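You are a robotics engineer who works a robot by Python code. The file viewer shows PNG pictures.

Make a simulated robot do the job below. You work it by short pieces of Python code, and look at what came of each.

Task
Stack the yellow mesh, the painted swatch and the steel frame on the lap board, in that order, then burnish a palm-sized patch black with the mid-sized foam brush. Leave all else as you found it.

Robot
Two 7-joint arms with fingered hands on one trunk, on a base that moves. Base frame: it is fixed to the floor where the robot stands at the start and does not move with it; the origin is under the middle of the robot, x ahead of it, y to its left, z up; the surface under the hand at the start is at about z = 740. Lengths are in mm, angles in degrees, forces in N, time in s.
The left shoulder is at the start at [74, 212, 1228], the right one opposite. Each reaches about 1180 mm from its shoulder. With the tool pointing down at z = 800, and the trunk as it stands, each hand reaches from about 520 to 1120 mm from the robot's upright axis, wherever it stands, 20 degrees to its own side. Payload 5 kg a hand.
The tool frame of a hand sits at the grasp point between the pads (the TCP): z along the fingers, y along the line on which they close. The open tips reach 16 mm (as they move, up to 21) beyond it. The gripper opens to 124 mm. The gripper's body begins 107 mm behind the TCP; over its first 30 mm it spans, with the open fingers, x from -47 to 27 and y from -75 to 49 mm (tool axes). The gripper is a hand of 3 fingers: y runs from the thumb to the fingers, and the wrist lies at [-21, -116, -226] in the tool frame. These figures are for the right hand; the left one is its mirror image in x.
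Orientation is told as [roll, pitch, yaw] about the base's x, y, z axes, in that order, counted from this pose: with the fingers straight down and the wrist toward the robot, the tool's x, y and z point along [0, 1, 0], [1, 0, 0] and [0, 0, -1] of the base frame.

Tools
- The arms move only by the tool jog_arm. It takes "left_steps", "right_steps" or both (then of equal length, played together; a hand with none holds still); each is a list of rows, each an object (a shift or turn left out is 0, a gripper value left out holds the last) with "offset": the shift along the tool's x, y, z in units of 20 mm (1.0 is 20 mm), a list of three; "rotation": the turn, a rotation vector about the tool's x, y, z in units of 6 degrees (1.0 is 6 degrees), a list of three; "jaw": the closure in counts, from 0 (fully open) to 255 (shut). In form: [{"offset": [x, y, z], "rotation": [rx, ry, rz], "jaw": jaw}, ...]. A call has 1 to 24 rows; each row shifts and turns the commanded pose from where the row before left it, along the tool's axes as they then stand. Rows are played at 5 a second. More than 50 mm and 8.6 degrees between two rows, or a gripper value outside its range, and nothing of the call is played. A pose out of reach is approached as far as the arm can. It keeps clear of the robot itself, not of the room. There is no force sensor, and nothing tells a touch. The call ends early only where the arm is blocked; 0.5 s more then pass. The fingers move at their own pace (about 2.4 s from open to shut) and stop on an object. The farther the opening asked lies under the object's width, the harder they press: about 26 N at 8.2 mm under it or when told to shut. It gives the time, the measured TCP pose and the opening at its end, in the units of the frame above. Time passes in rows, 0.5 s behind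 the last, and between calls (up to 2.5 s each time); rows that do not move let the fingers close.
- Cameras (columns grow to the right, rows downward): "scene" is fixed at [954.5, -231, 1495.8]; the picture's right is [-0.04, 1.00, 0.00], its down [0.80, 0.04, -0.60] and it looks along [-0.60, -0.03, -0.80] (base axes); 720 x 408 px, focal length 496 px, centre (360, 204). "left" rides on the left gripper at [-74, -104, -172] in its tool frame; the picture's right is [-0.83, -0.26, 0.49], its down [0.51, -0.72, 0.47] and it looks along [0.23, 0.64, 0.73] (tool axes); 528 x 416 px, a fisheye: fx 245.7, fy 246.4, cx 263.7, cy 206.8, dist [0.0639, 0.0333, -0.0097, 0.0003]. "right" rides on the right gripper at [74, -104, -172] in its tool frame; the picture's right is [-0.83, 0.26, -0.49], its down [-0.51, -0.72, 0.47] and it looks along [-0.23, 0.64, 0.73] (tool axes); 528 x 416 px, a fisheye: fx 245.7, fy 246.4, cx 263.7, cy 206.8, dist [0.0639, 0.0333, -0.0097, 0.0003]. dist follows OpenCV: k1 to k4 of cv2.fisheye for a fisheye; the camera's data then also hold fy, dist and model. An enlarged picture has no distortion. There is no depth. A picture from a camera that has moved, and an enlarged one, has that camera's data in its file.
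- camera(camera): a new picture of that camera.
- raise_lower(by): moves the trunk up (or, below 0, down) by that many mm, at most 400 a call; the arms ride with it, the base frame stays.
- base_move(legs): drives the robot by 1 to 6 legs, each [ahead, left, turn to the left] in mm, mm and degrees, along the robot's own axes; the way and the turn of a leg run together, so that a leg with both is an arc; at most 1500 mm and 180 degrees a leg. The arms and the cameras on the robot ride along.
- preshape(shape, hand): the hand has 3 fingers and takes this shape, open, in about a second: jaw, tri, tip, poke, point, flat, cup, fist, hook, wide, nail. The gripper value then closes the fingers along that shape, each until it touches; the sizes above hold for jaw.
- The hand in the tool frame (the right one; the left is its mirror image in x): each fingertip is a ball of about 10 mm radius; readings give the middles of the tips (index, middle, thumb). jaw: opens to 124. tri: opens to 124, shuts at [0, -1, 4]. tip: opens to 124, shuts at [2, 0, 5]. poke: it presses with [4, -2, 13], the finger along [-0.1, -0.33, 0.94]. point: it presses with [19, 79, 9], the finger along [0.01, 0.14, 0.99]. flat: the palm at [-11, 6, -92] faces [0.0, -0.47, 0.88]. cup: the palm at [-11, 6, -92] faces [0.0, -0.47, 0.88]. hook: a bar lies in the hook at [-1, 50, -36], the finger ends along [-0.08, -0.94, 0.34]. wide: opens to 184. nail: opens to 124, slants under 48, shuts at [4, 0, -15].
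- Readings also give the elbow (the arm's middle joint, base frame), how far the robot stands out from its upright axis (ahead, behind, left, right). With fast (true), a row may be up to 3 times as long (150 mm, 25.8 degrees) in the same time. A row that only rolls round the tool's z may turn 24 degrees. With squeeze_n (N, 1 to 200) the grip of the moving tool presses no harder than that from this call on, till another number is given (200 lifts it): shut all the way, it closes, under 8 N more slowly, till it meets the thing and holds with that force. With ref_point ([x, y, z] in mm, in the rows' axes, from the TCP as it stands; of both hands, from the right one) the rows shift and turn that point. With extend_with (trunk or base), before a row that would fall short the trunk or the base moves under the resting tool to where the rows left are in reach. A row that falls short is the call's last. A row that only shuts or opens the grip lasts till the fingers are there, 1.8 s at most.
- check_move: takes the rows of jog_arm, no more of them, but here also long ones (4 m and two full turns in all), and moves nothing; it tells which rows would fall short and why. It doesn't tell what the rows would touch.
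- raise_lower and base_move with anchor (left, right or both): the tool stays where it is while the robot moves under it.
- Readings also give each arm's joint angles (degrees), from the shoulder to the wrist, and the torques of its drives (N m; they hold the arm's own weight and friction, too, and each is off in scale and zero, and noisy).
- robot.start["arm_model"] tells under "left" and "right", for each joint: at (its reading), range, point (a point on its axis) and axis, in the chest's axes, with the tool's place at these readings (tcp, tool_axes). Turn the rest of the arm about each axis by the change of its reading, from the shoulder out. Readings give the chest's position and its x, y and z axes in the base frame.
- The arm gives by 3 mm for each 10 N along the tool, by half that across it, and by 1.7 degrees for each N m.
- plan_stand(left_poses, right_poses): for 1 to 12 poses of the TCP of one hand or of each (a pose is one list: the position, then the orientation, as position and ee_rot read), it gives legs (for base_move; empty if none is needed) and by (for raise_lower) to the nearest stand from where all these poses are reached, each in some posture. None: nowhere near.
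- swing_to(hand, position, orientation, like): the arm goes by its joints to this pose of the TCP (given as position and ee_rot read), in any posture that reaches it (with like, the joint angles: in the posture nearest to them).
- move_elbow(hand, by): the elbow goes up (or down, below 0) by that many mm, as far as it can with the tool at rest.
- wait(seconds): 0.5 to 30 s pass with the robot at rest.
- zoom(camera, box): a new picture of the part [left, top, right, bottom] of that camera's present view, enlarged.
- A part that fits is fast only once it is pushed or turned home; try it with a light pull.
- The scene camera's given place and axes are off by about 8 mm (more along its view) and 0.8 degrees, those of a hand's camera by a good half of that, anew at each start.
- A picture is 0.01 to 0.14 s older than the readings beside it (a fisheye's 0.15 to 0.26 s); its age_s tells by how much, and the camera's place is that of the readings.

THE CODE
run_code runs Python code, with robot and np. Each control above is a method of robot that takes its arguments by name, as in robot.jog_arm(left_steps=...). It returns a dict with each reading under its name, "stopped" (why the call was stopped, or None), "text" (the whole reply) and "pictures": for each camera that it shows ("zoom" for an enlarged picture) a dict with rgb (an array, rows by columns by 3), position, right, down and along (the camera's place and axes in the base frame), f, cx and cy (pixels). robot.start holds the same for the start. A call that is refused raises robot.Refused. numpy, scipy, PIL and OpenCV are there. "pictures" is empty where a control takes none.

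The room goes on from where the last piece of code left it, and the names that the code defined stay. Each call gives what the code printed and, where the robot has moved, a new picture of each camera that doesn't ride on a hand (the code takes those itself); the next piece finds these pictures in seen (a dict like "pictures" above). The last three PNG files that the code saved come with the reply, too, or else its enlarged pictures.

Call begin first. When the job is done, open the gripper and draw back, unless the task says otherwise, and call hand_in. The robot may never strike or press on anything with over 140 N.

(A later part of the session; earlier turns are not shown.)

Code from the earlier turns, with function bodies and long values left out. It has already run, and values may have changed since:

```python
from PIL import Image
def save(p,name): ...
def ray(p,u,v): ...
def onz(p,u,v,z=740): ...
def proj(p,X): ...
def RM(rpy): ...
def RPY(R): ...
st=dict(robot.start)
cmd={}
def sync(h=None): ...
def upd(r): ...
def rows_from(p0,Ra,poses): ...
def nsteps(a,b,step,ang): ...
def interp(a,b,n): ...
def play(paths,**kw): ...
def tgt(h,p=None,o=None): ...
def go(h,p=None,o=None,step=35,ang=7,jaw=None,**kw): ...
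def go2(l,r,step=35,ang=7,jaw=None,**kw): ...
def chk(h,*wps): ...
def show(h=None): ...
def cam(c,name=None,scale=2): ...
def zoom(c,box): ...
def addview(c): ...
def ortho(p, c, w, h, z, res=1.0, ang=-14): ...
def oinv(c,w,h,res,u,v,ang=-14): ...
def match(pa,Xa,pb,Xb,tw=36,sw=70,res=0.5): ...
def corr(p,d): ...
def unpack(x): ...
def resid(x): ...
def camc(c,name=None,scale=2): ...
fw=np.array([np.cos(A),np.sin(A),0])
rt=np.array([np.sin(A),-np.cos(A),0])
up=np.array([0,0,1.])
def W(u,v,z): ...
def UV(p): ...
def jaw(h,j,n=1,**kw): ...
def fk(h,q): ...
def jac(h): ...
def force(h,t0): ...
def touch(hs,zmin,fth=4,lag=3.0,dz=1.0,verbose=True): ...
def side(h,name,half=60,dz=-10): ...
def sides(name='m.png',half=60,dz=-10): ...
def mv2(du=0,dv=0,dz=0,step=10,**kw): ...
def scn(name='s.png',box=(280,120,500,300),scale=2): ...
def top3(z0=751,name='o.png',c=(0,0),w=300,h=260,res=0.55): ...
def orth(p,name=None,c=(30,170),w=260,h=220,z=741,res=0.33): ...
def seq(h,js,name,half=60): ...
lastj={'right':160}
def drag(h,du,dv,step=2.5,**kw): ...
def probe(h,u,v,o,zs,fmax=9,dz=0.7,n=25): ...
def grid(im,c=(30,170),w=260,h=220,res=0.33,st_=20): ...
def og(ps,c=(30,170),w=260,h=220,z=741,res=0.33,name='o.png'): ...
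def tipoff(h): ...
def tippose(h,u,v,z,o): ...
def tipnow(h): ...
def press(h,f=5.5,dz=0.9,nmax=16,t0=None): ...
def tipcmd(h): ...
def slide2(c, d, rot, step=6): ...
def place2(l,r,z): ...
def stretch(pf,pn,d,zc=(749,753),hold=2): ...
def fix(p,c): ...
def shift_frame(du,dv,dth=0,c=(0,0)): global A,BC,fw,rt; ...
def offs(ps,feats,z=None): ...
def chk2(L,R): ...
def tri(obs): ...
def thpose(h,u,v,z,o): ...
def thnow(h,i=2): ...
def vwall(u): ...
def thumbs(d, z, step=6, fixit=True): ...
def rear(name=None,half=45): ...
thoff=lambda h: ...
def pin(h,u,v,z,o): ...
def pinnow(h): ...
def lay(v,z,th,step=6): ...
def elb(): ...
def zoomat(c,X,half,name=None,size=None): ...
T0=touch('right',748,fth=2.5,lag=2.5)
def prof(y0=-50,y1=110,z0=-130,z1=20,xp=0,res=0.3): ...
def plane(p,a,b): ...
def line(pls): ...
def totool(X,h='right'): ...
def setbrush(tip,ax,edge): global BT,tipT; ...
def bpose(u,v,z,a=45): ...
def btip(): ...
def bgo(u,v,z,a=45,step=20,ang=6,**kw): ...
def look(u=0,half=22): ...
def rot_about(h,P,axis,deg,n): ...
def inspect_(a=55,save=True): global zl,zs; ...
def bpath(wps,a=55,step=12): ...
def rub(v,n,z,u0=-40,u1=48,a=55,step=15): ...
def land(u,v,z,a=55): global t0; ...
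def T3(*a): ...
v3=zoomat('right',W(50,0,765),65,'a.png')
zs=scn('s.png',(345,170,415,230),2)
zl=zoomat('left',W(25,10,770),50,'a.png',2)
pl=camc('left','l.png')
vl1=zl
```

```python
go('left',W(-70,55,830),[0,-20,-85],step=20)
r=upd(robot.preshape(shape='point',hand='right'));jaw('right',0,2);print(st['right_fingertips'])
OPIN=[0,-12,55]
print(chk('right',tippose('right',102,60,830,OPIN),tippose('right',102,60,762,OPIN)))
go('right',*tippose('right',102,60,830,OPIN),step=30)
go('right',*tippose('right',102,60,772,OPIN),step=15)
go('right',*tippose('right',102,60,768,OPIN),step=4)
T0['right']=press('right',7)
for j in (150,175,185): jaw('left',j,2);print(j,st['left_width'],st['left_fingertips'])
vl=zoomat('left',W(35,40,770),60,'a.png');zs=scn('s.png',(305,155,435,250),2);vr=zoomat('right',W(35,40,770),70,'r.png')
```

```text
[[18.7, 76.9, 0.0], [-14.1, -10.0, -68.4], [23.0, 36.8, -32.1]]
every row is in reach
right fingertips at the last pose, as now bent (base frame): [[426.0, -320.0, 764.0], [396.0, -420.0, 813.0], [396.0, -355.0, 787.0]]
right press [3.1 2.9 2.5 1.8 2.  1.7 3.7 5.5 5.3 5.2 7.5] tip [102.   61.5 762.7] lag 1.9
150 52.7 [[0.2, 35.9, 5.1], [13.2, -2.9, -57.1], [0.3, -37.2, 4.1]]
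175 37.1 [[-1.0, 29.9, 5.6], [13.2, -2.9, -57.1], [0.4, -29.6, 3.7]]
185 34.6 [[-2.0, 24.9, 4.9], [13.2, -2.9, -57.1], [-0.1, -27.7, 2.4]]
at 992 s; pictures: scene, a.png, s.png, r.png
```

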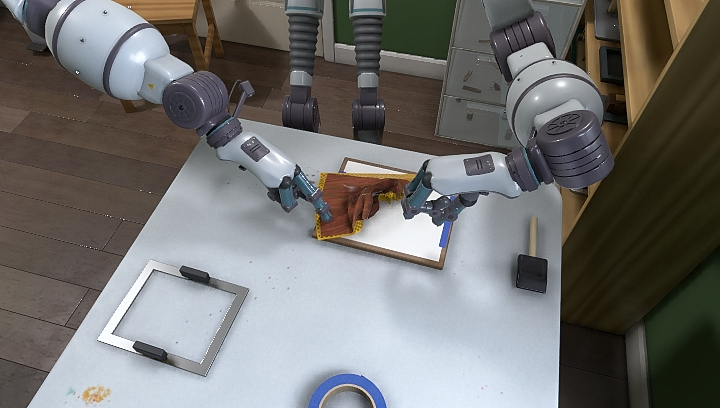

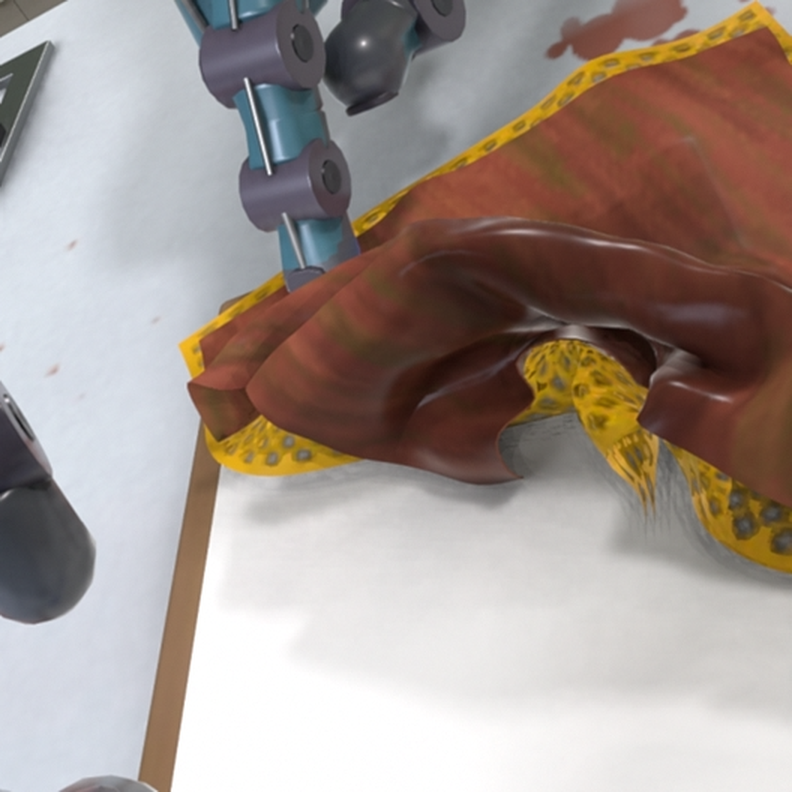

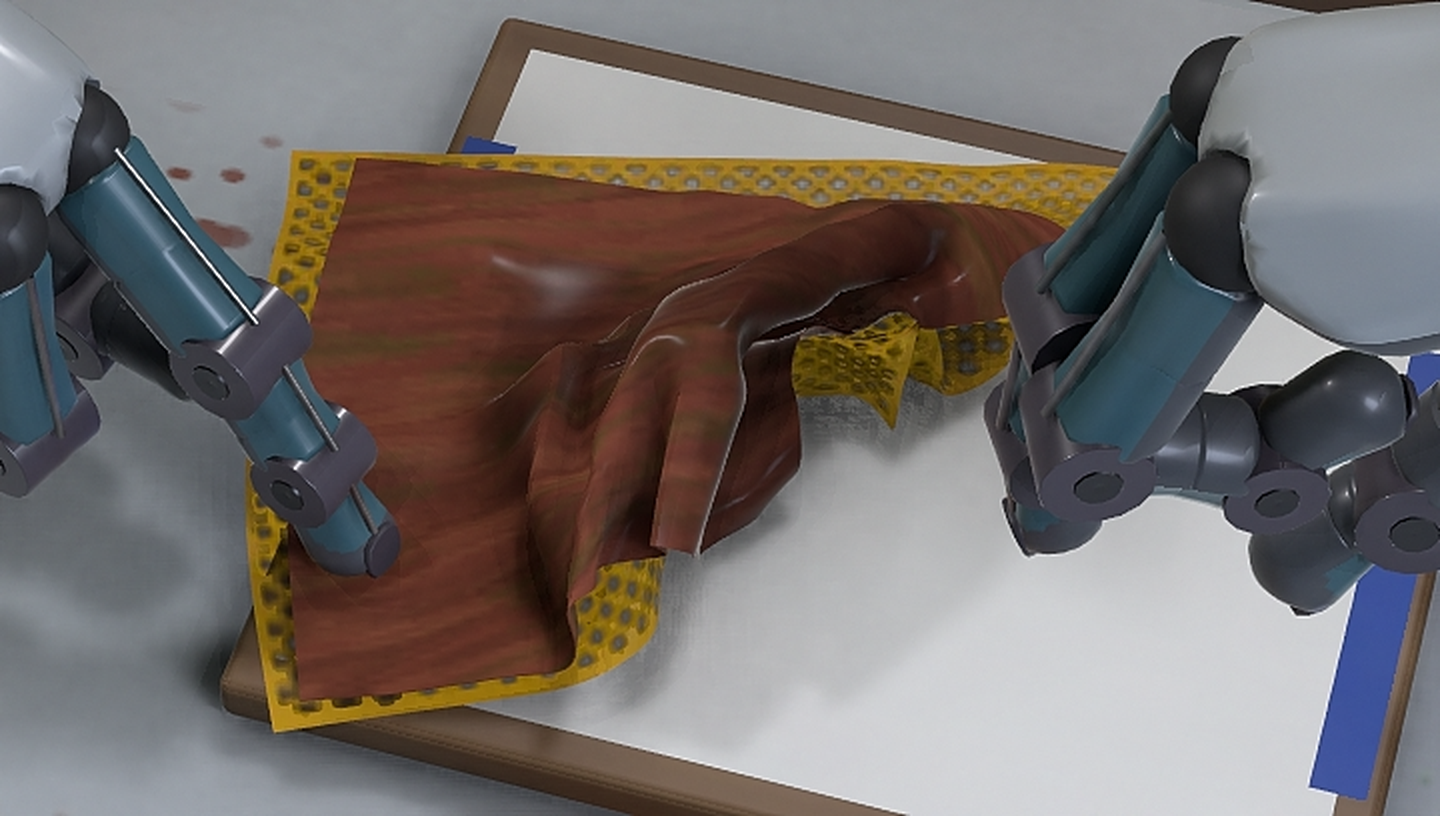

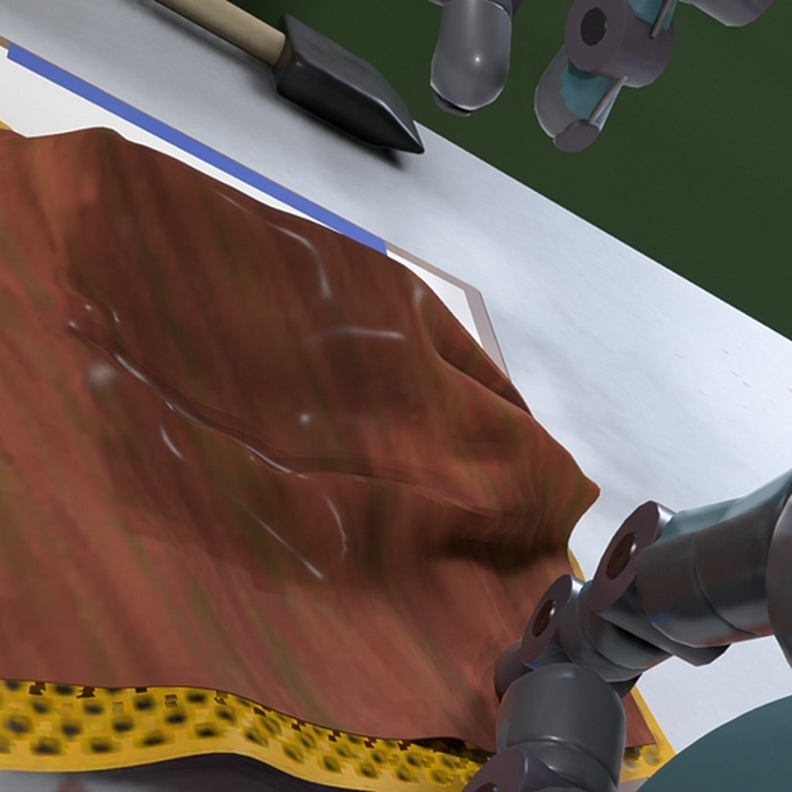

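```python
OLp=[0,-20,-88]
jaw('left',195,2)
go('left',*pin('left',32,52,812,OLp),step=20)
go('left',*pin('left',32,52,779,OLp),step=8)
print(pinnow('left'),st['left_width']);elb()
vl=zoomat('left',W(32,45,775),55,'a.png');zs=scn('s.png',(325,175,405,235),2);vr=zoomat('right',W(35,45,780),55,'r.png')
```

```text
[ 32.6  50.7 778.5] 27.1
L elbow [29.6, 19.8, 835.2] out y 97 R elbow [132.8, -909.4, 1095.4]
at 996 s; pictures: scene, a.png, s.png, r.png
```

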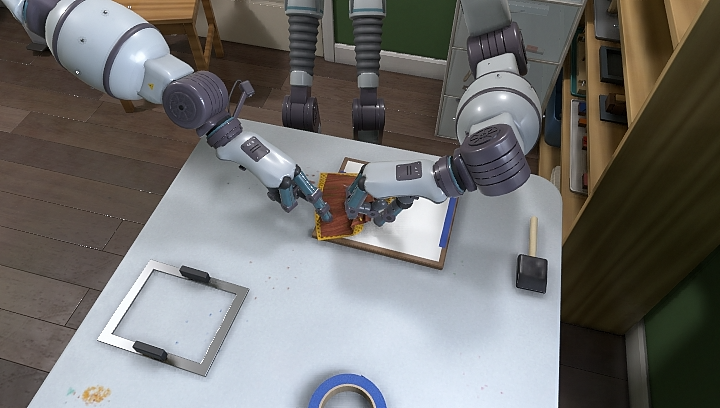

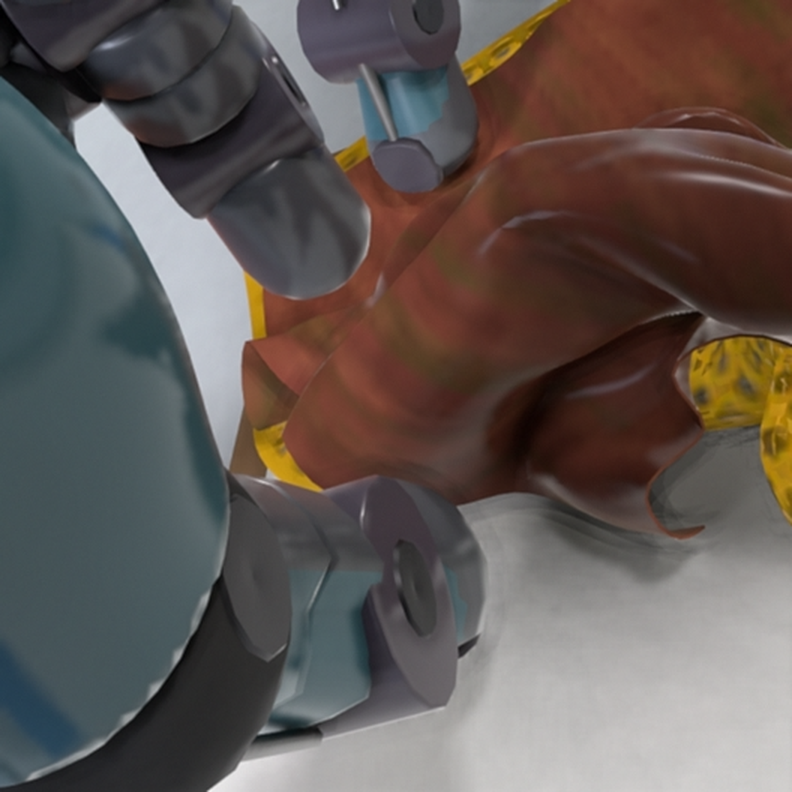

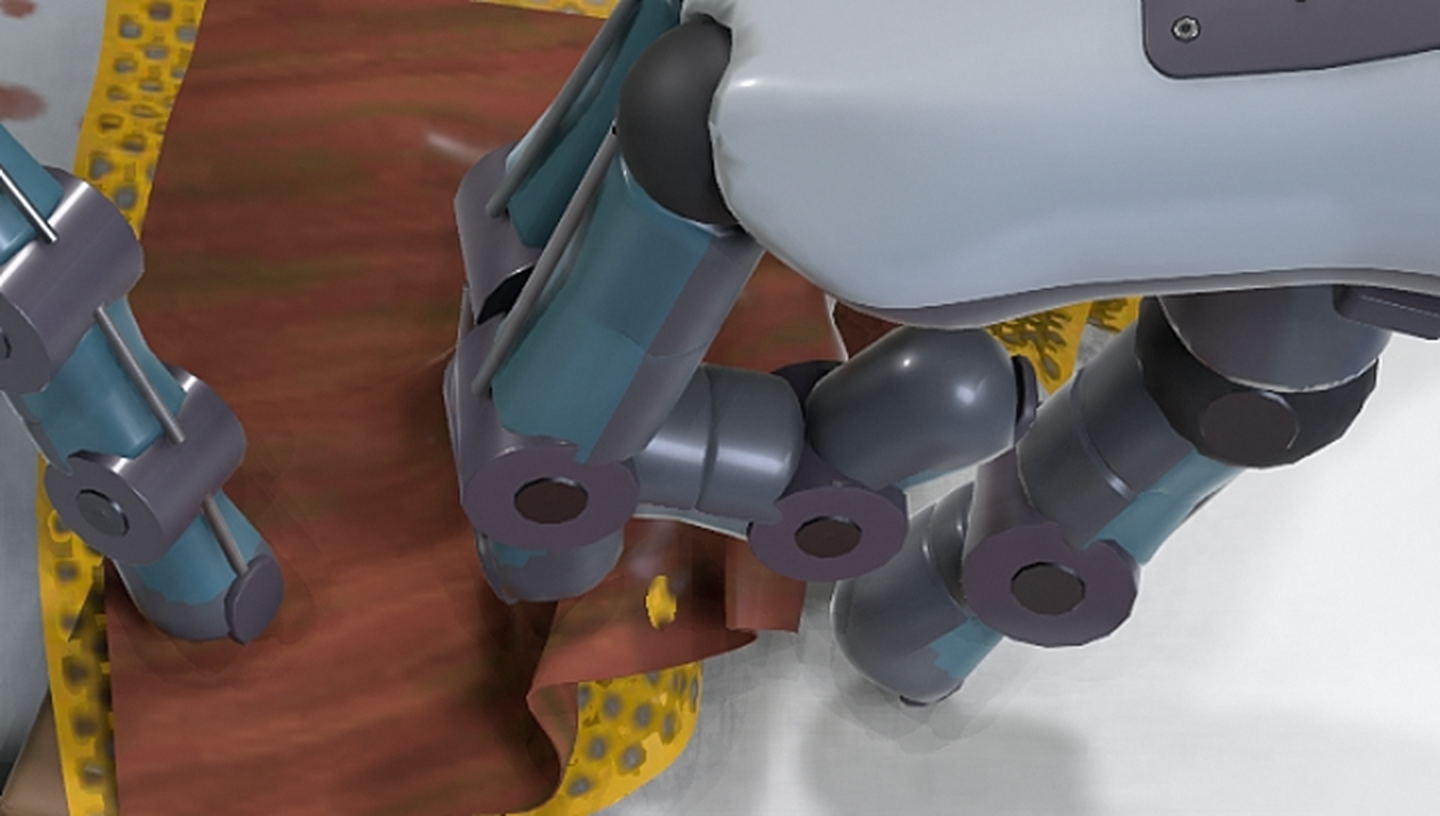

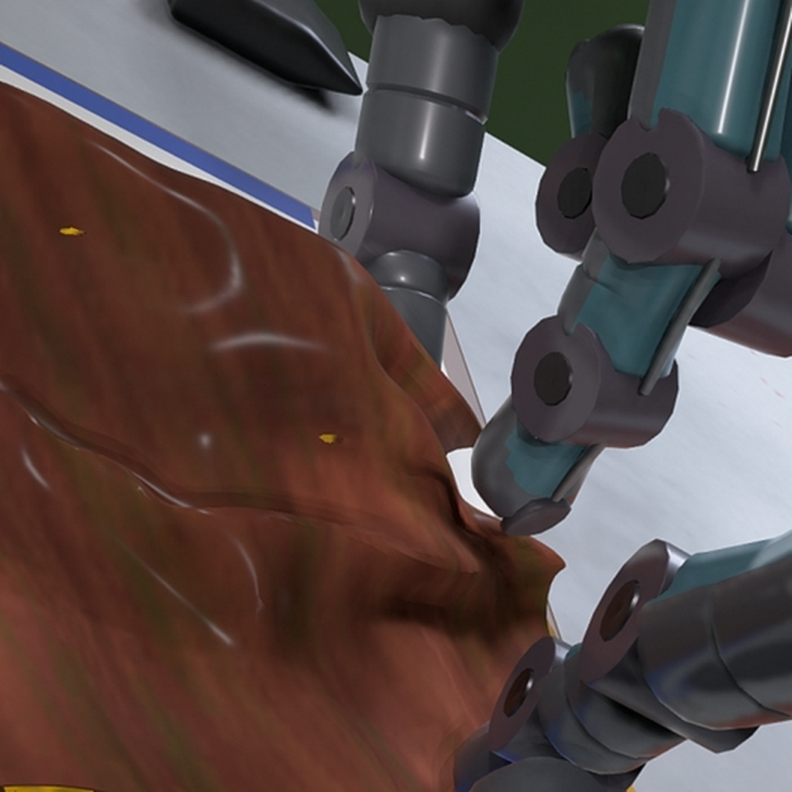

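```python
go('left',*pin('left',28,50,776,OLp),step=3)
lastj['left']=195
ims=[]
for j in (215,232,245,255):
    jaw('left',j,2,squeeze_n=10);print(j,st['left_width'],st['left_fingertips'])
    ims.append(np.hstack([zoomat('left',W(30,48,775),40)['rgb'],zoomat('right',W(30,48,780),35)['rgb']]))
Image.fromarray(np.hstack([np.vstack(ims[:2]),np.vstack(ims[2:])])).resize((1584,792),Image.LANCZOS).save('a.png')
zs=scn('s.png',(325,175,405,235),2)
```

```text
215 16.3 [[-3.0, 14.1, 4.1], [13.2, -3.8, -65.4], [0.2, -16.1, 2.8]]
232 6.3 [[-4.7, 9.7, 5.0], [13.2, -3.8, -65.4], [-0.1, -12.2, 3.2]]
245 4.8 [[-2.9, 8.1, 5.1], [13.5, -4.2, -70.0], [0.6, -11.0, 3.3]]
255 3.9 [[-4.8, 8.9, 5.9], [12.8, -1.7, -69.4], [-0.1, -10.5, 2.3]]
at 1001 s; pictures: scene, a.png, s.png
```

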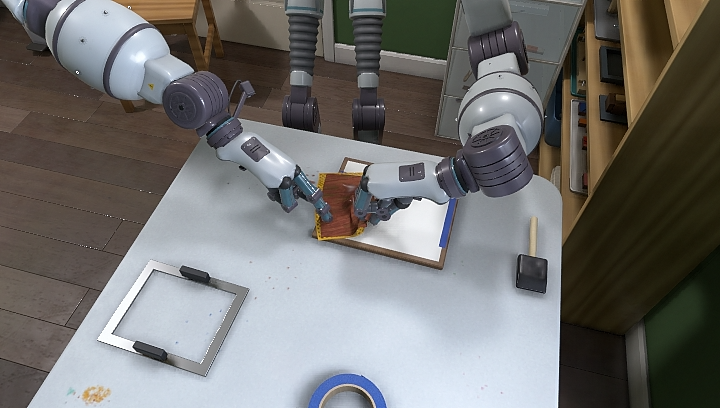

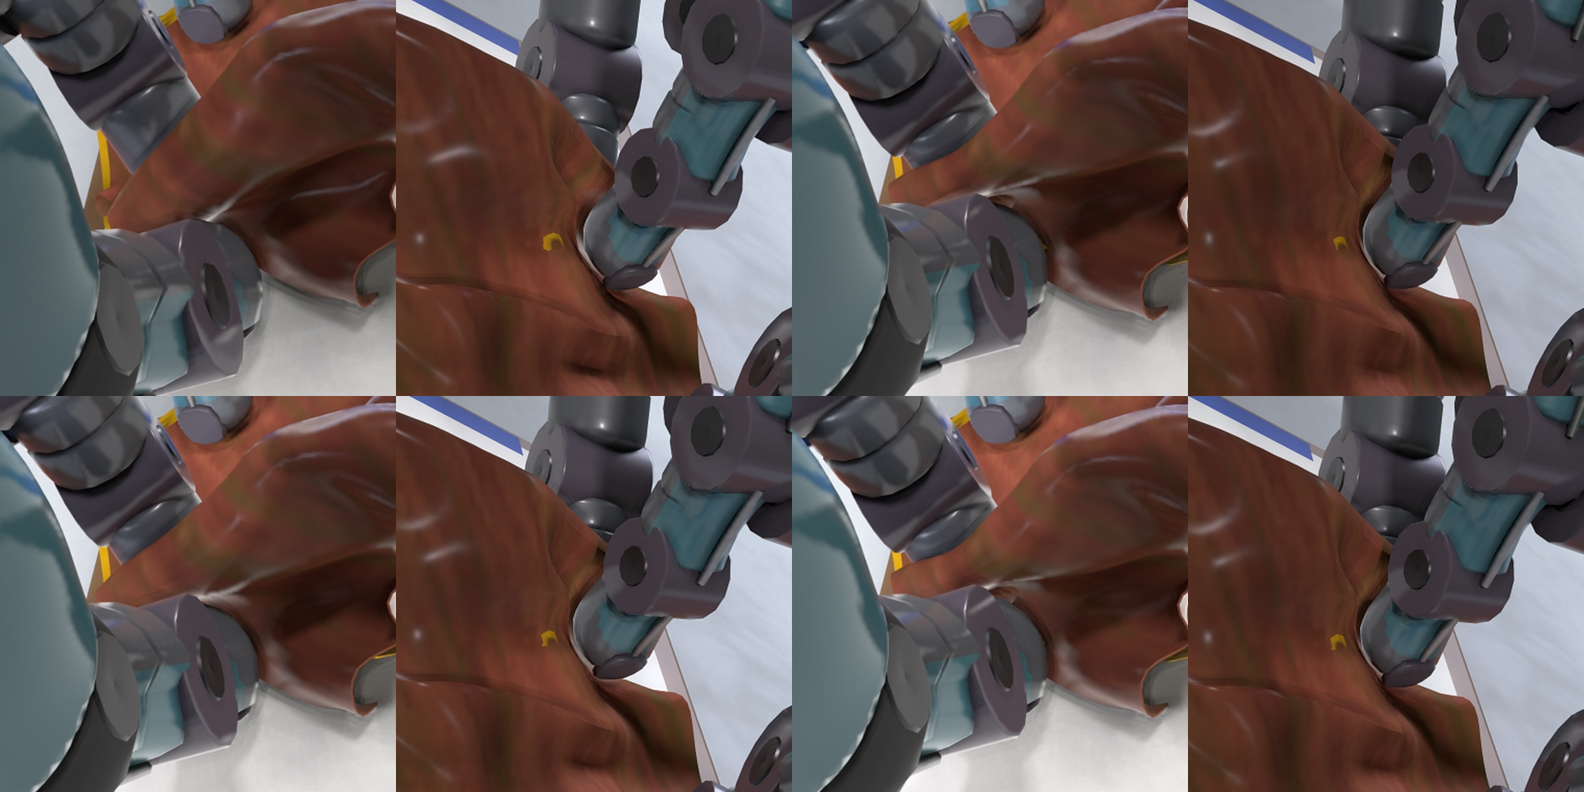

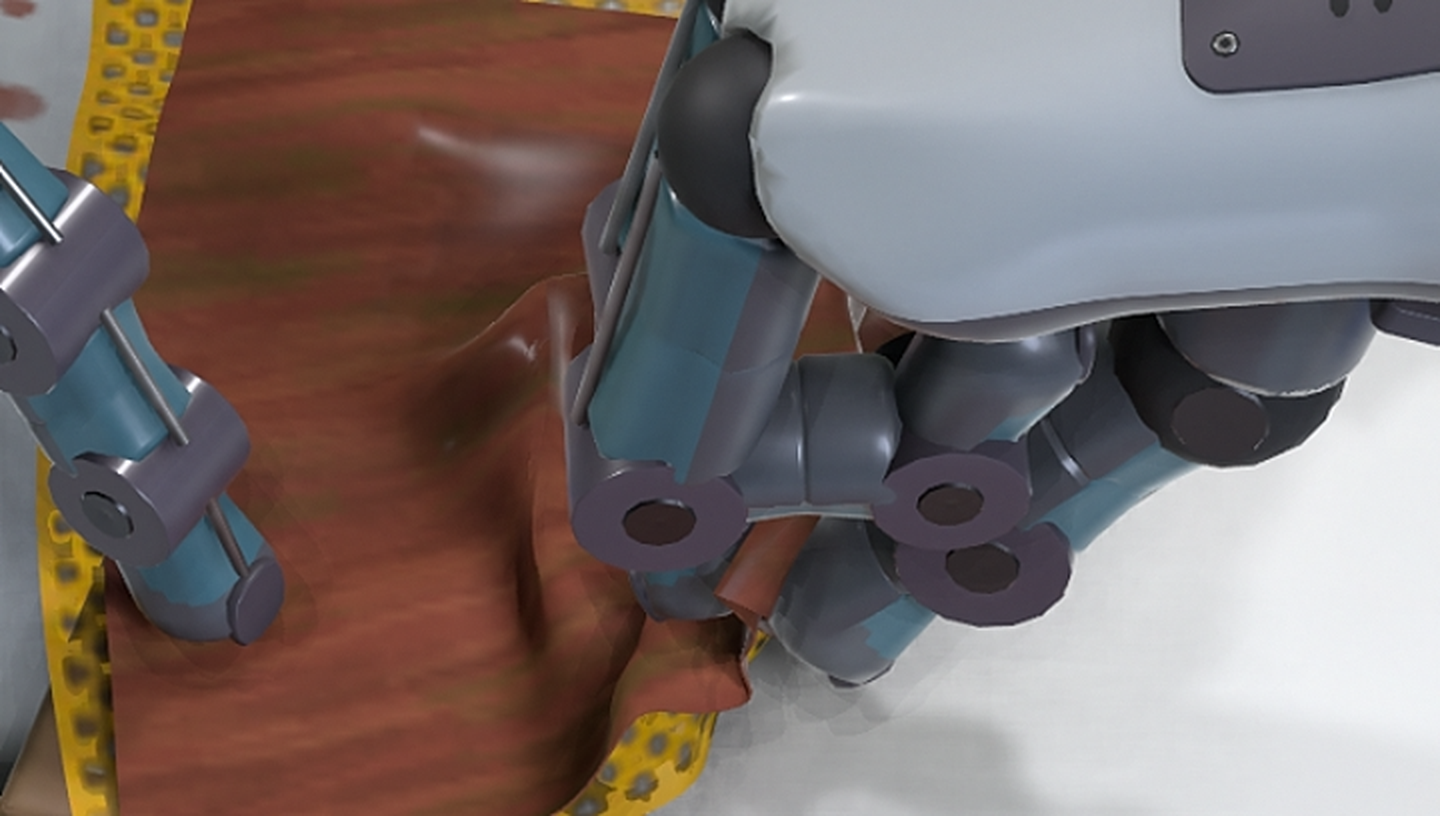

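```python
def pull(h,d,n,fmax=5,step=4):
    t0=np.array(st[h+'_joint torques']);d=np.array(d,float);dw=d[0]*rt+d[1]*fw+d[2]*up;e=dw/np.linalg.norm(dw)
    for i in range(n):
        go(h,cmd[h][0]+dw,step=step);f=force(h,t0)
        o='right' if h=='left' else 'left'
        print(pinnow(h),'tension %.1f'%(-f@e),'w',st[h+'_width'],'pin',tipnow(o))
        if -f@e>fmax: break
pull('left',(-8,1,0.5),5)
vl=zoomat('left',W(20,20,770),85,'a.png');zs=scn('s.png',(305,155,465,270),2);vr=zoomat('right',W(20,25,770),75,'r.png')
```

```text
[ 19.3  50.1 775.3] tension 1.0 w 3.9 pin [102.2  61.2 765. ]
[ 10.5  52.6 775.2] tension 1.2 w 3.9 pin [102.1  60.1 764.2]
[  4.2  54.2 777.7] tension 1.6 w 3.9 pin [102.4  60.1 764.5]
[ -5.1  54.2 776.7] tension 3.8 w 3.9 pin [100.   61.2 764.9]
[-11.8  56.1 777.2] tension 5.8 w 3.8 pin [100.   61.3 764.8]
at 1007 s; pictures: scene, a.png, s.png, r.png
```

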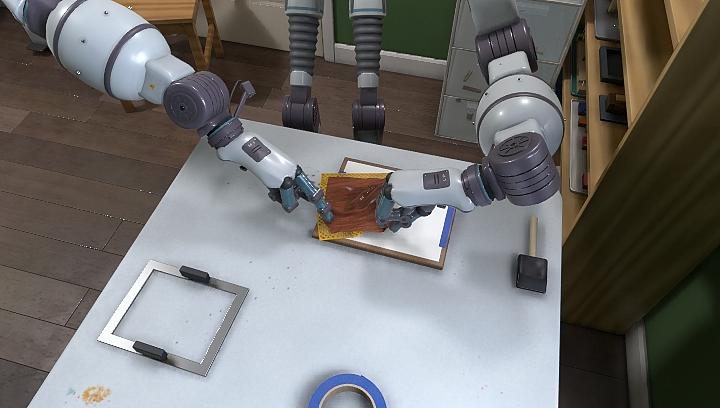

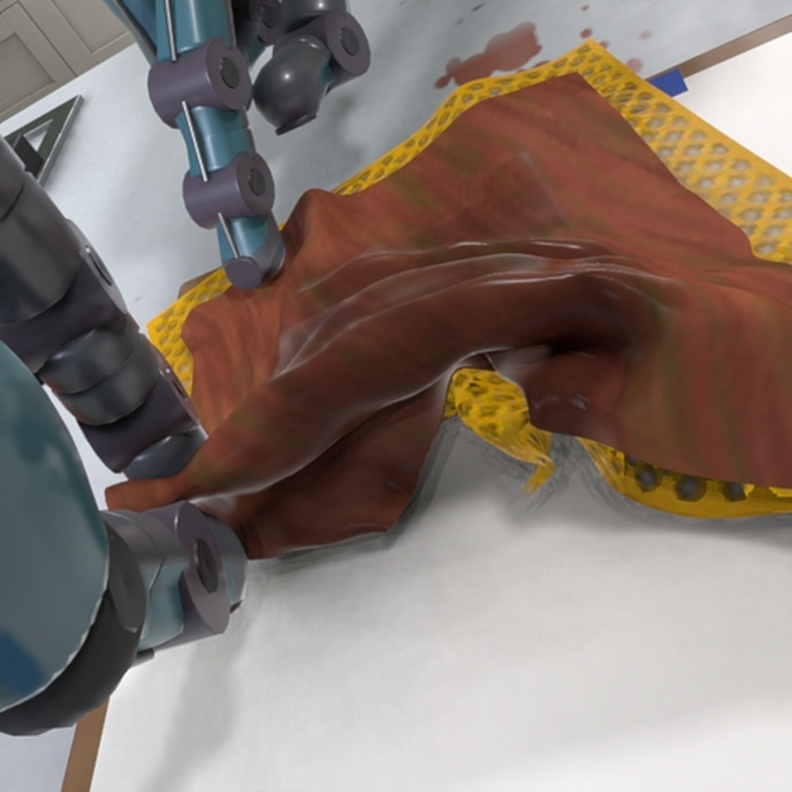

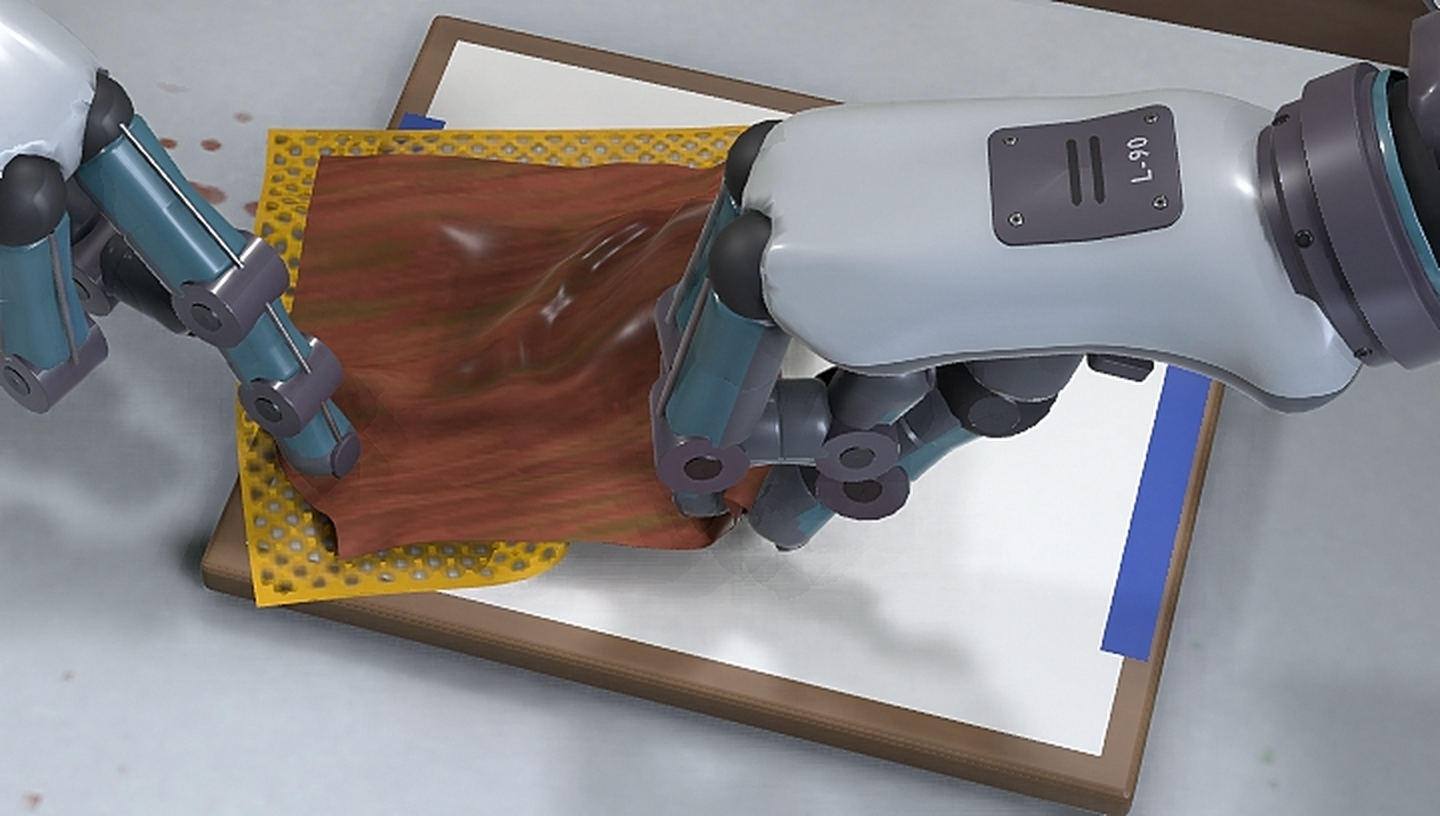

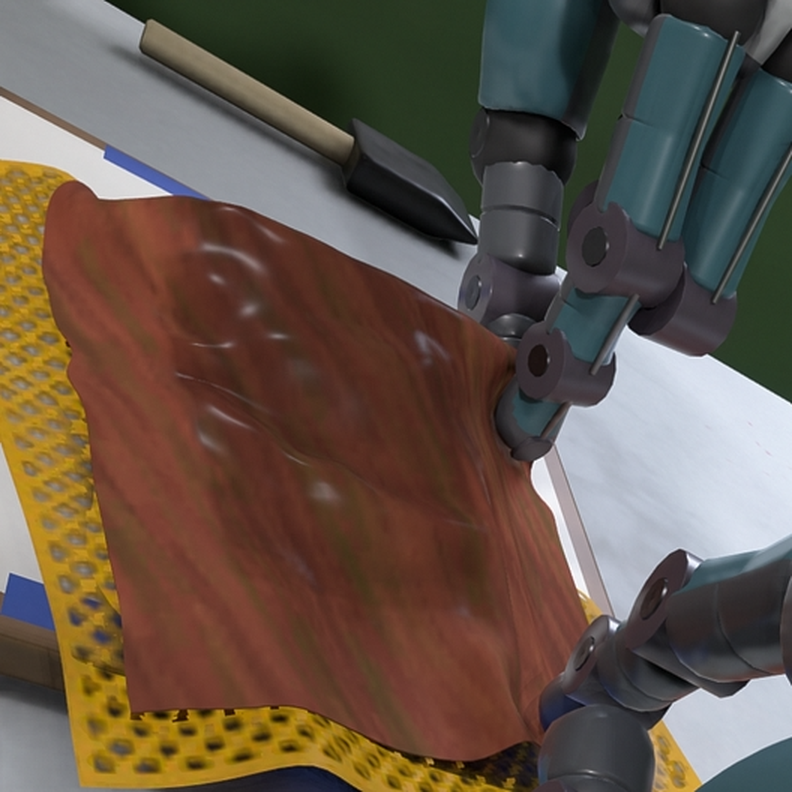

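```python
go('left',cmd['left'][0]+6*rt,step=3)
go('right',cmd['right'][0]+12*up,step=3);go('right',*tippose('right',175,40,830,OPIN),step=25)
go('left',*pin('left',-10,60,830,OLp),step=10)
z0=zoomat('right',W(20,25,790),85,'r0.png')
go('left',*pin('left',-20,90,900,OLp),step=12);elb()
zs=cam('scene','s.png',2);vr=zoomat('right',W(0,40,830),110,'r.png');print(st['left_width'])
```

```text
L elbow [99.3, 35.6, 891.9] out y 115 R elbow [83.4, -969.2, 1158.8]
3.8
at 1015 s; pictures: scene, r0.png, s.png, r.png
```

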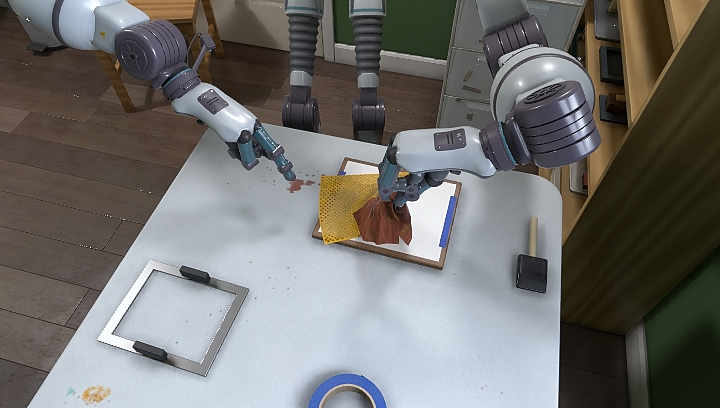

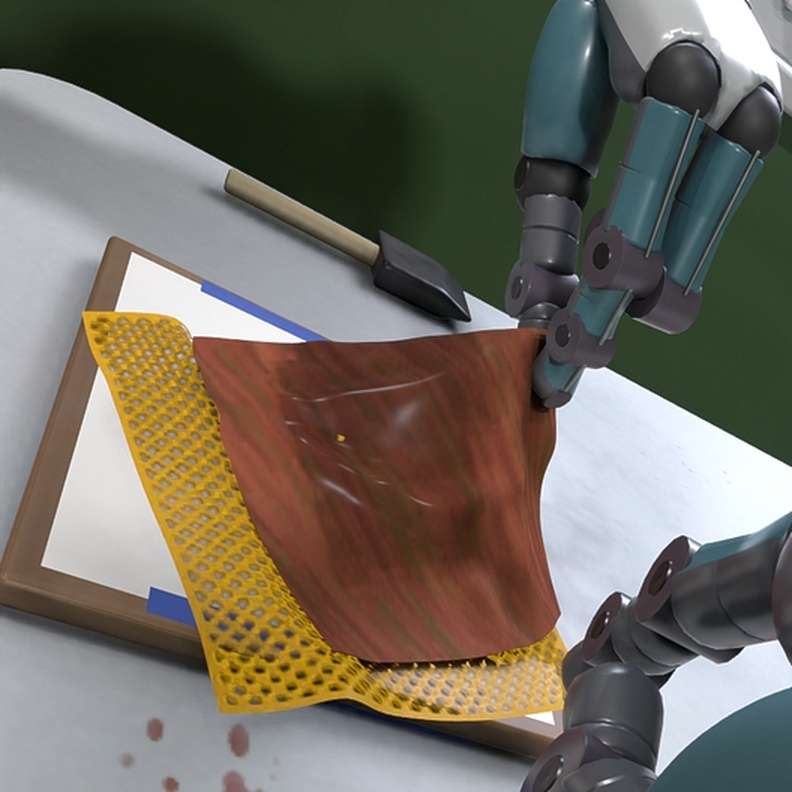

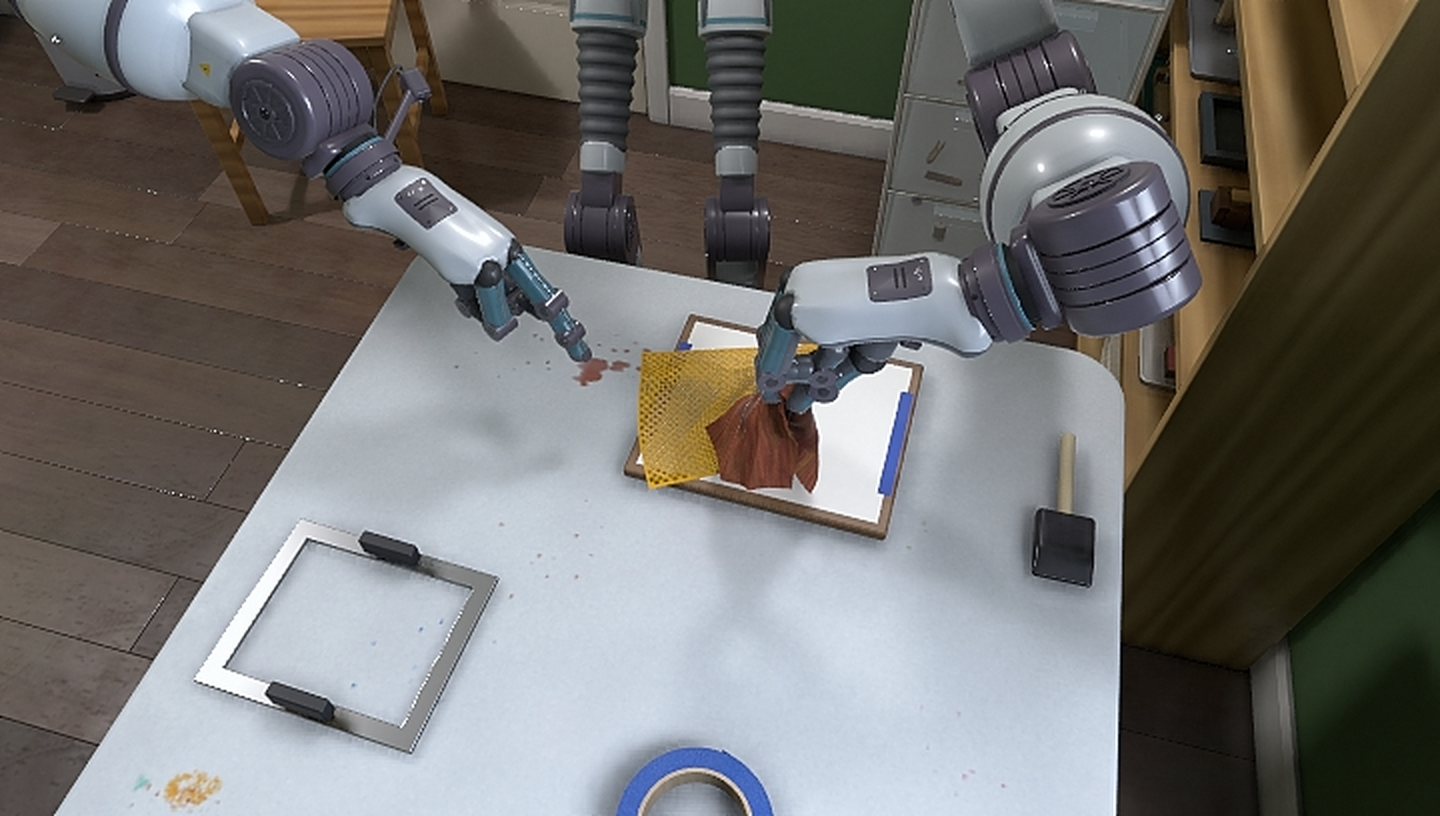

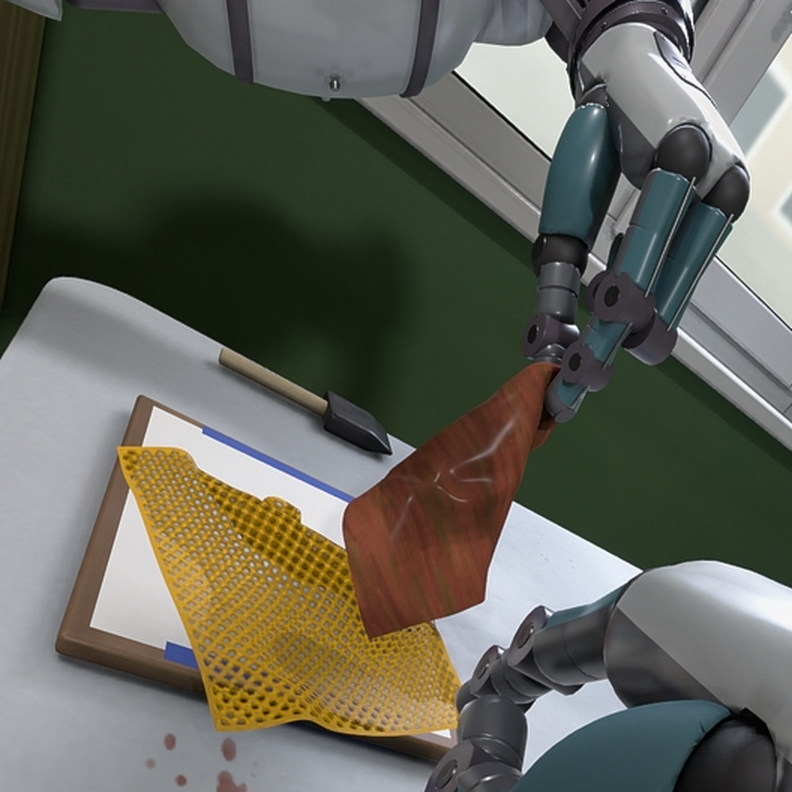

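```python
go('left',*pin('left',-20,90,945,OLp),step=15)
go('left',*pin('left',-140,180,945,[0,-20,-70]),step=20);elb()
zs=scn('s.png',(305,155,465,270),2);vr=zoomat('right',W(30,10,760),75,'r.png')
og([zs,vr],c=(30,0),w=260,h=240,z=754,res=0.33)
```

```text
L elbow [149.3, 52.5, 954.4] out y 167 R elbow [83.4, -969.2, 1158.8]
at 1019 s; pictures: scene, s.png, r.png, o.png
```

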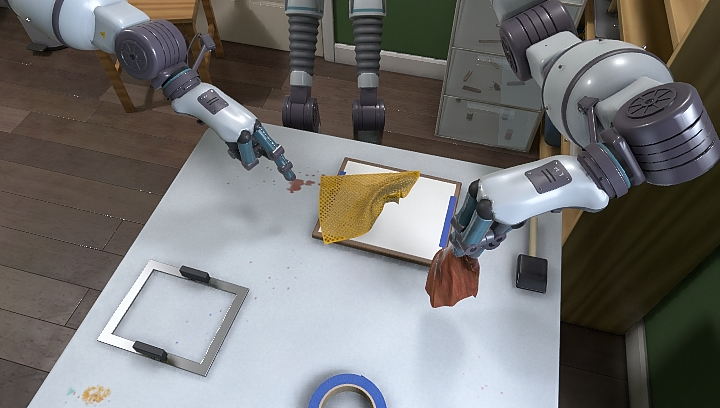

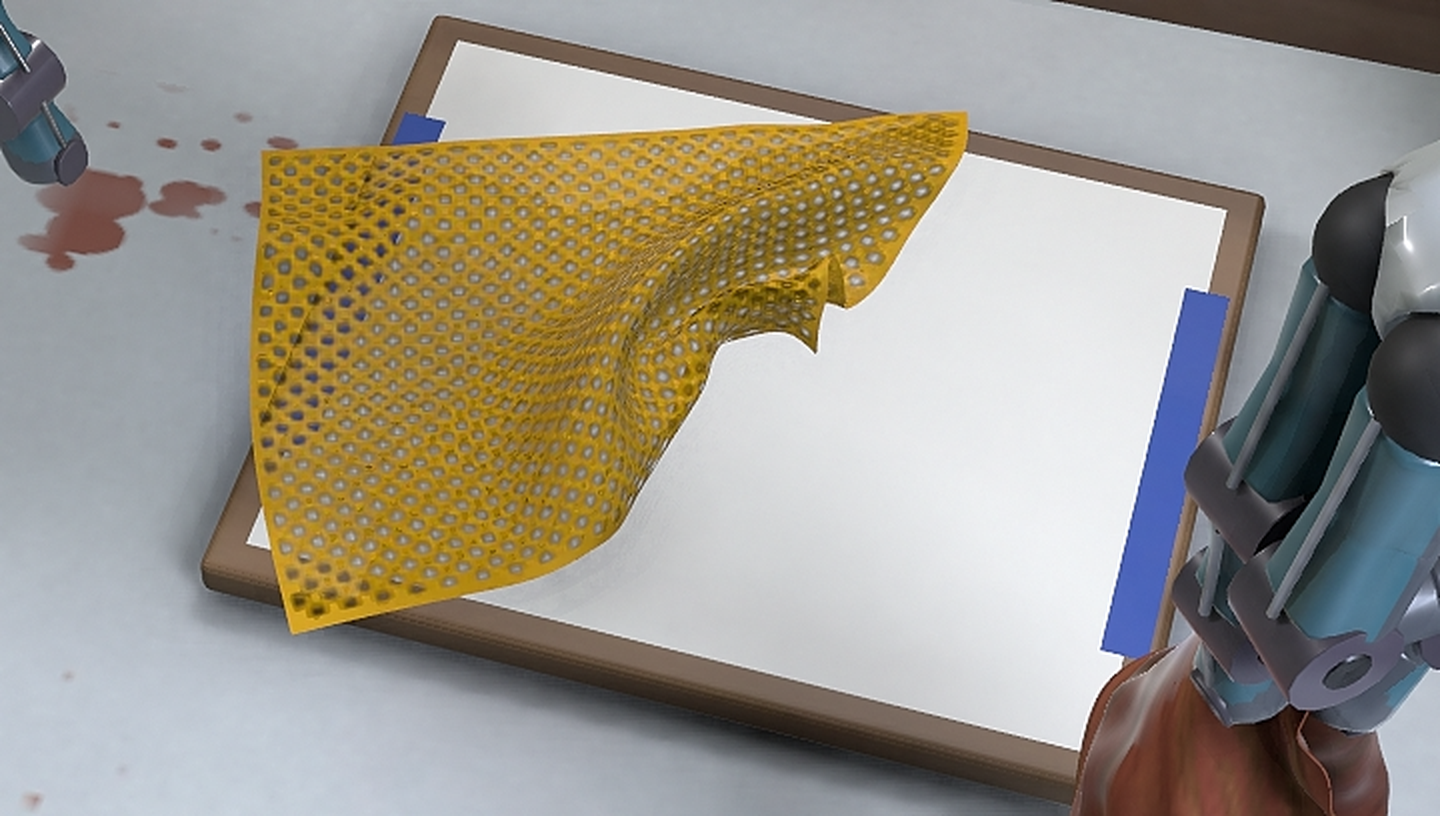

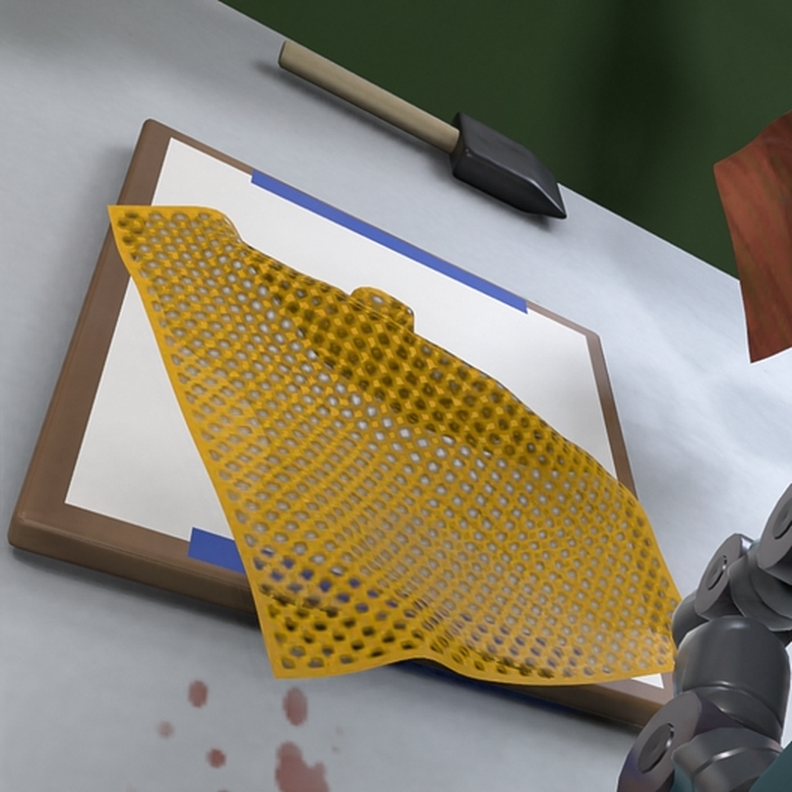

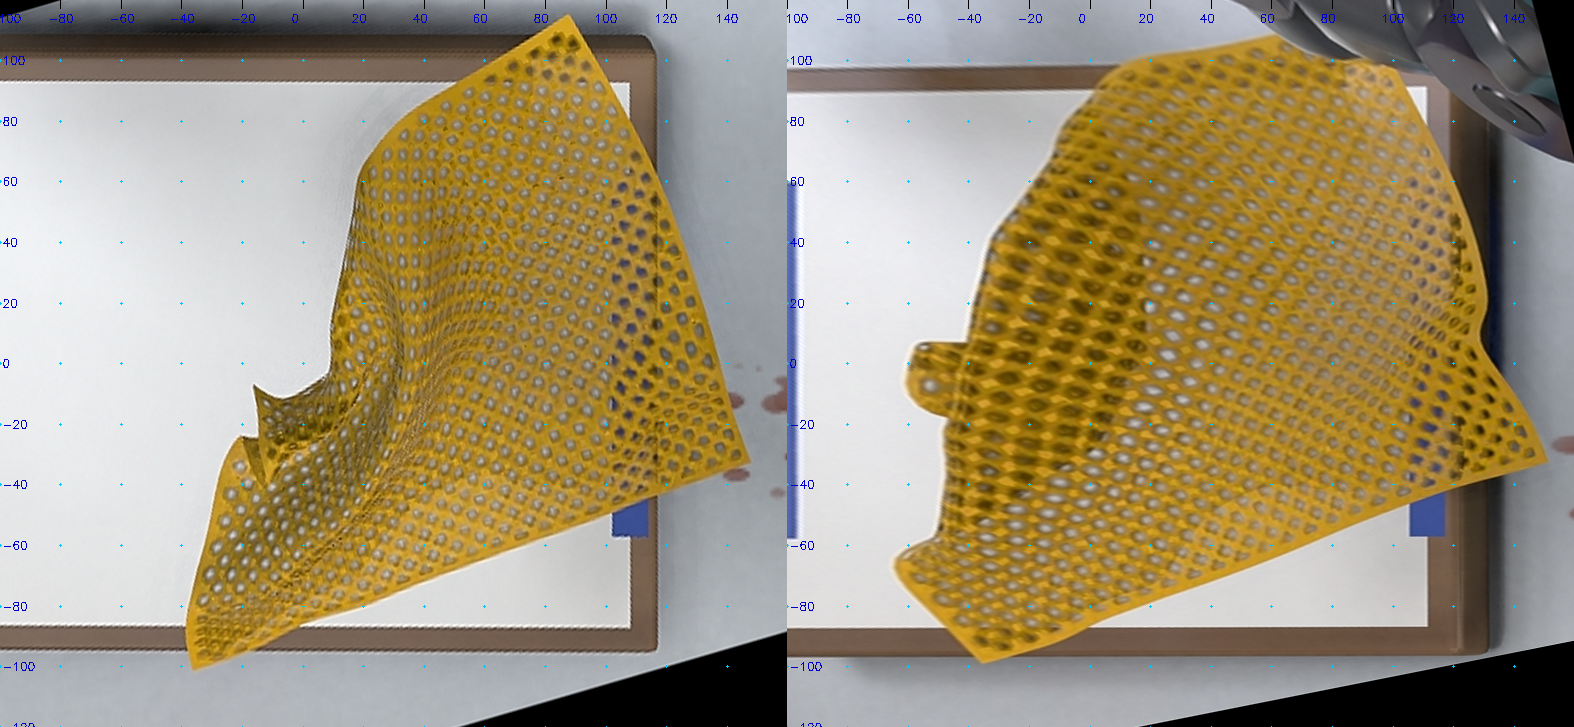

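```python
vl=zoomat('left',W(10,0,765),45,'a.png',2);pl=camc('left','l.png');vr2=zoomat('right',W(-140,180,880),55,'r.png')
```

```text
at 1021 s; pictures: a.png, l.png, r.png
```

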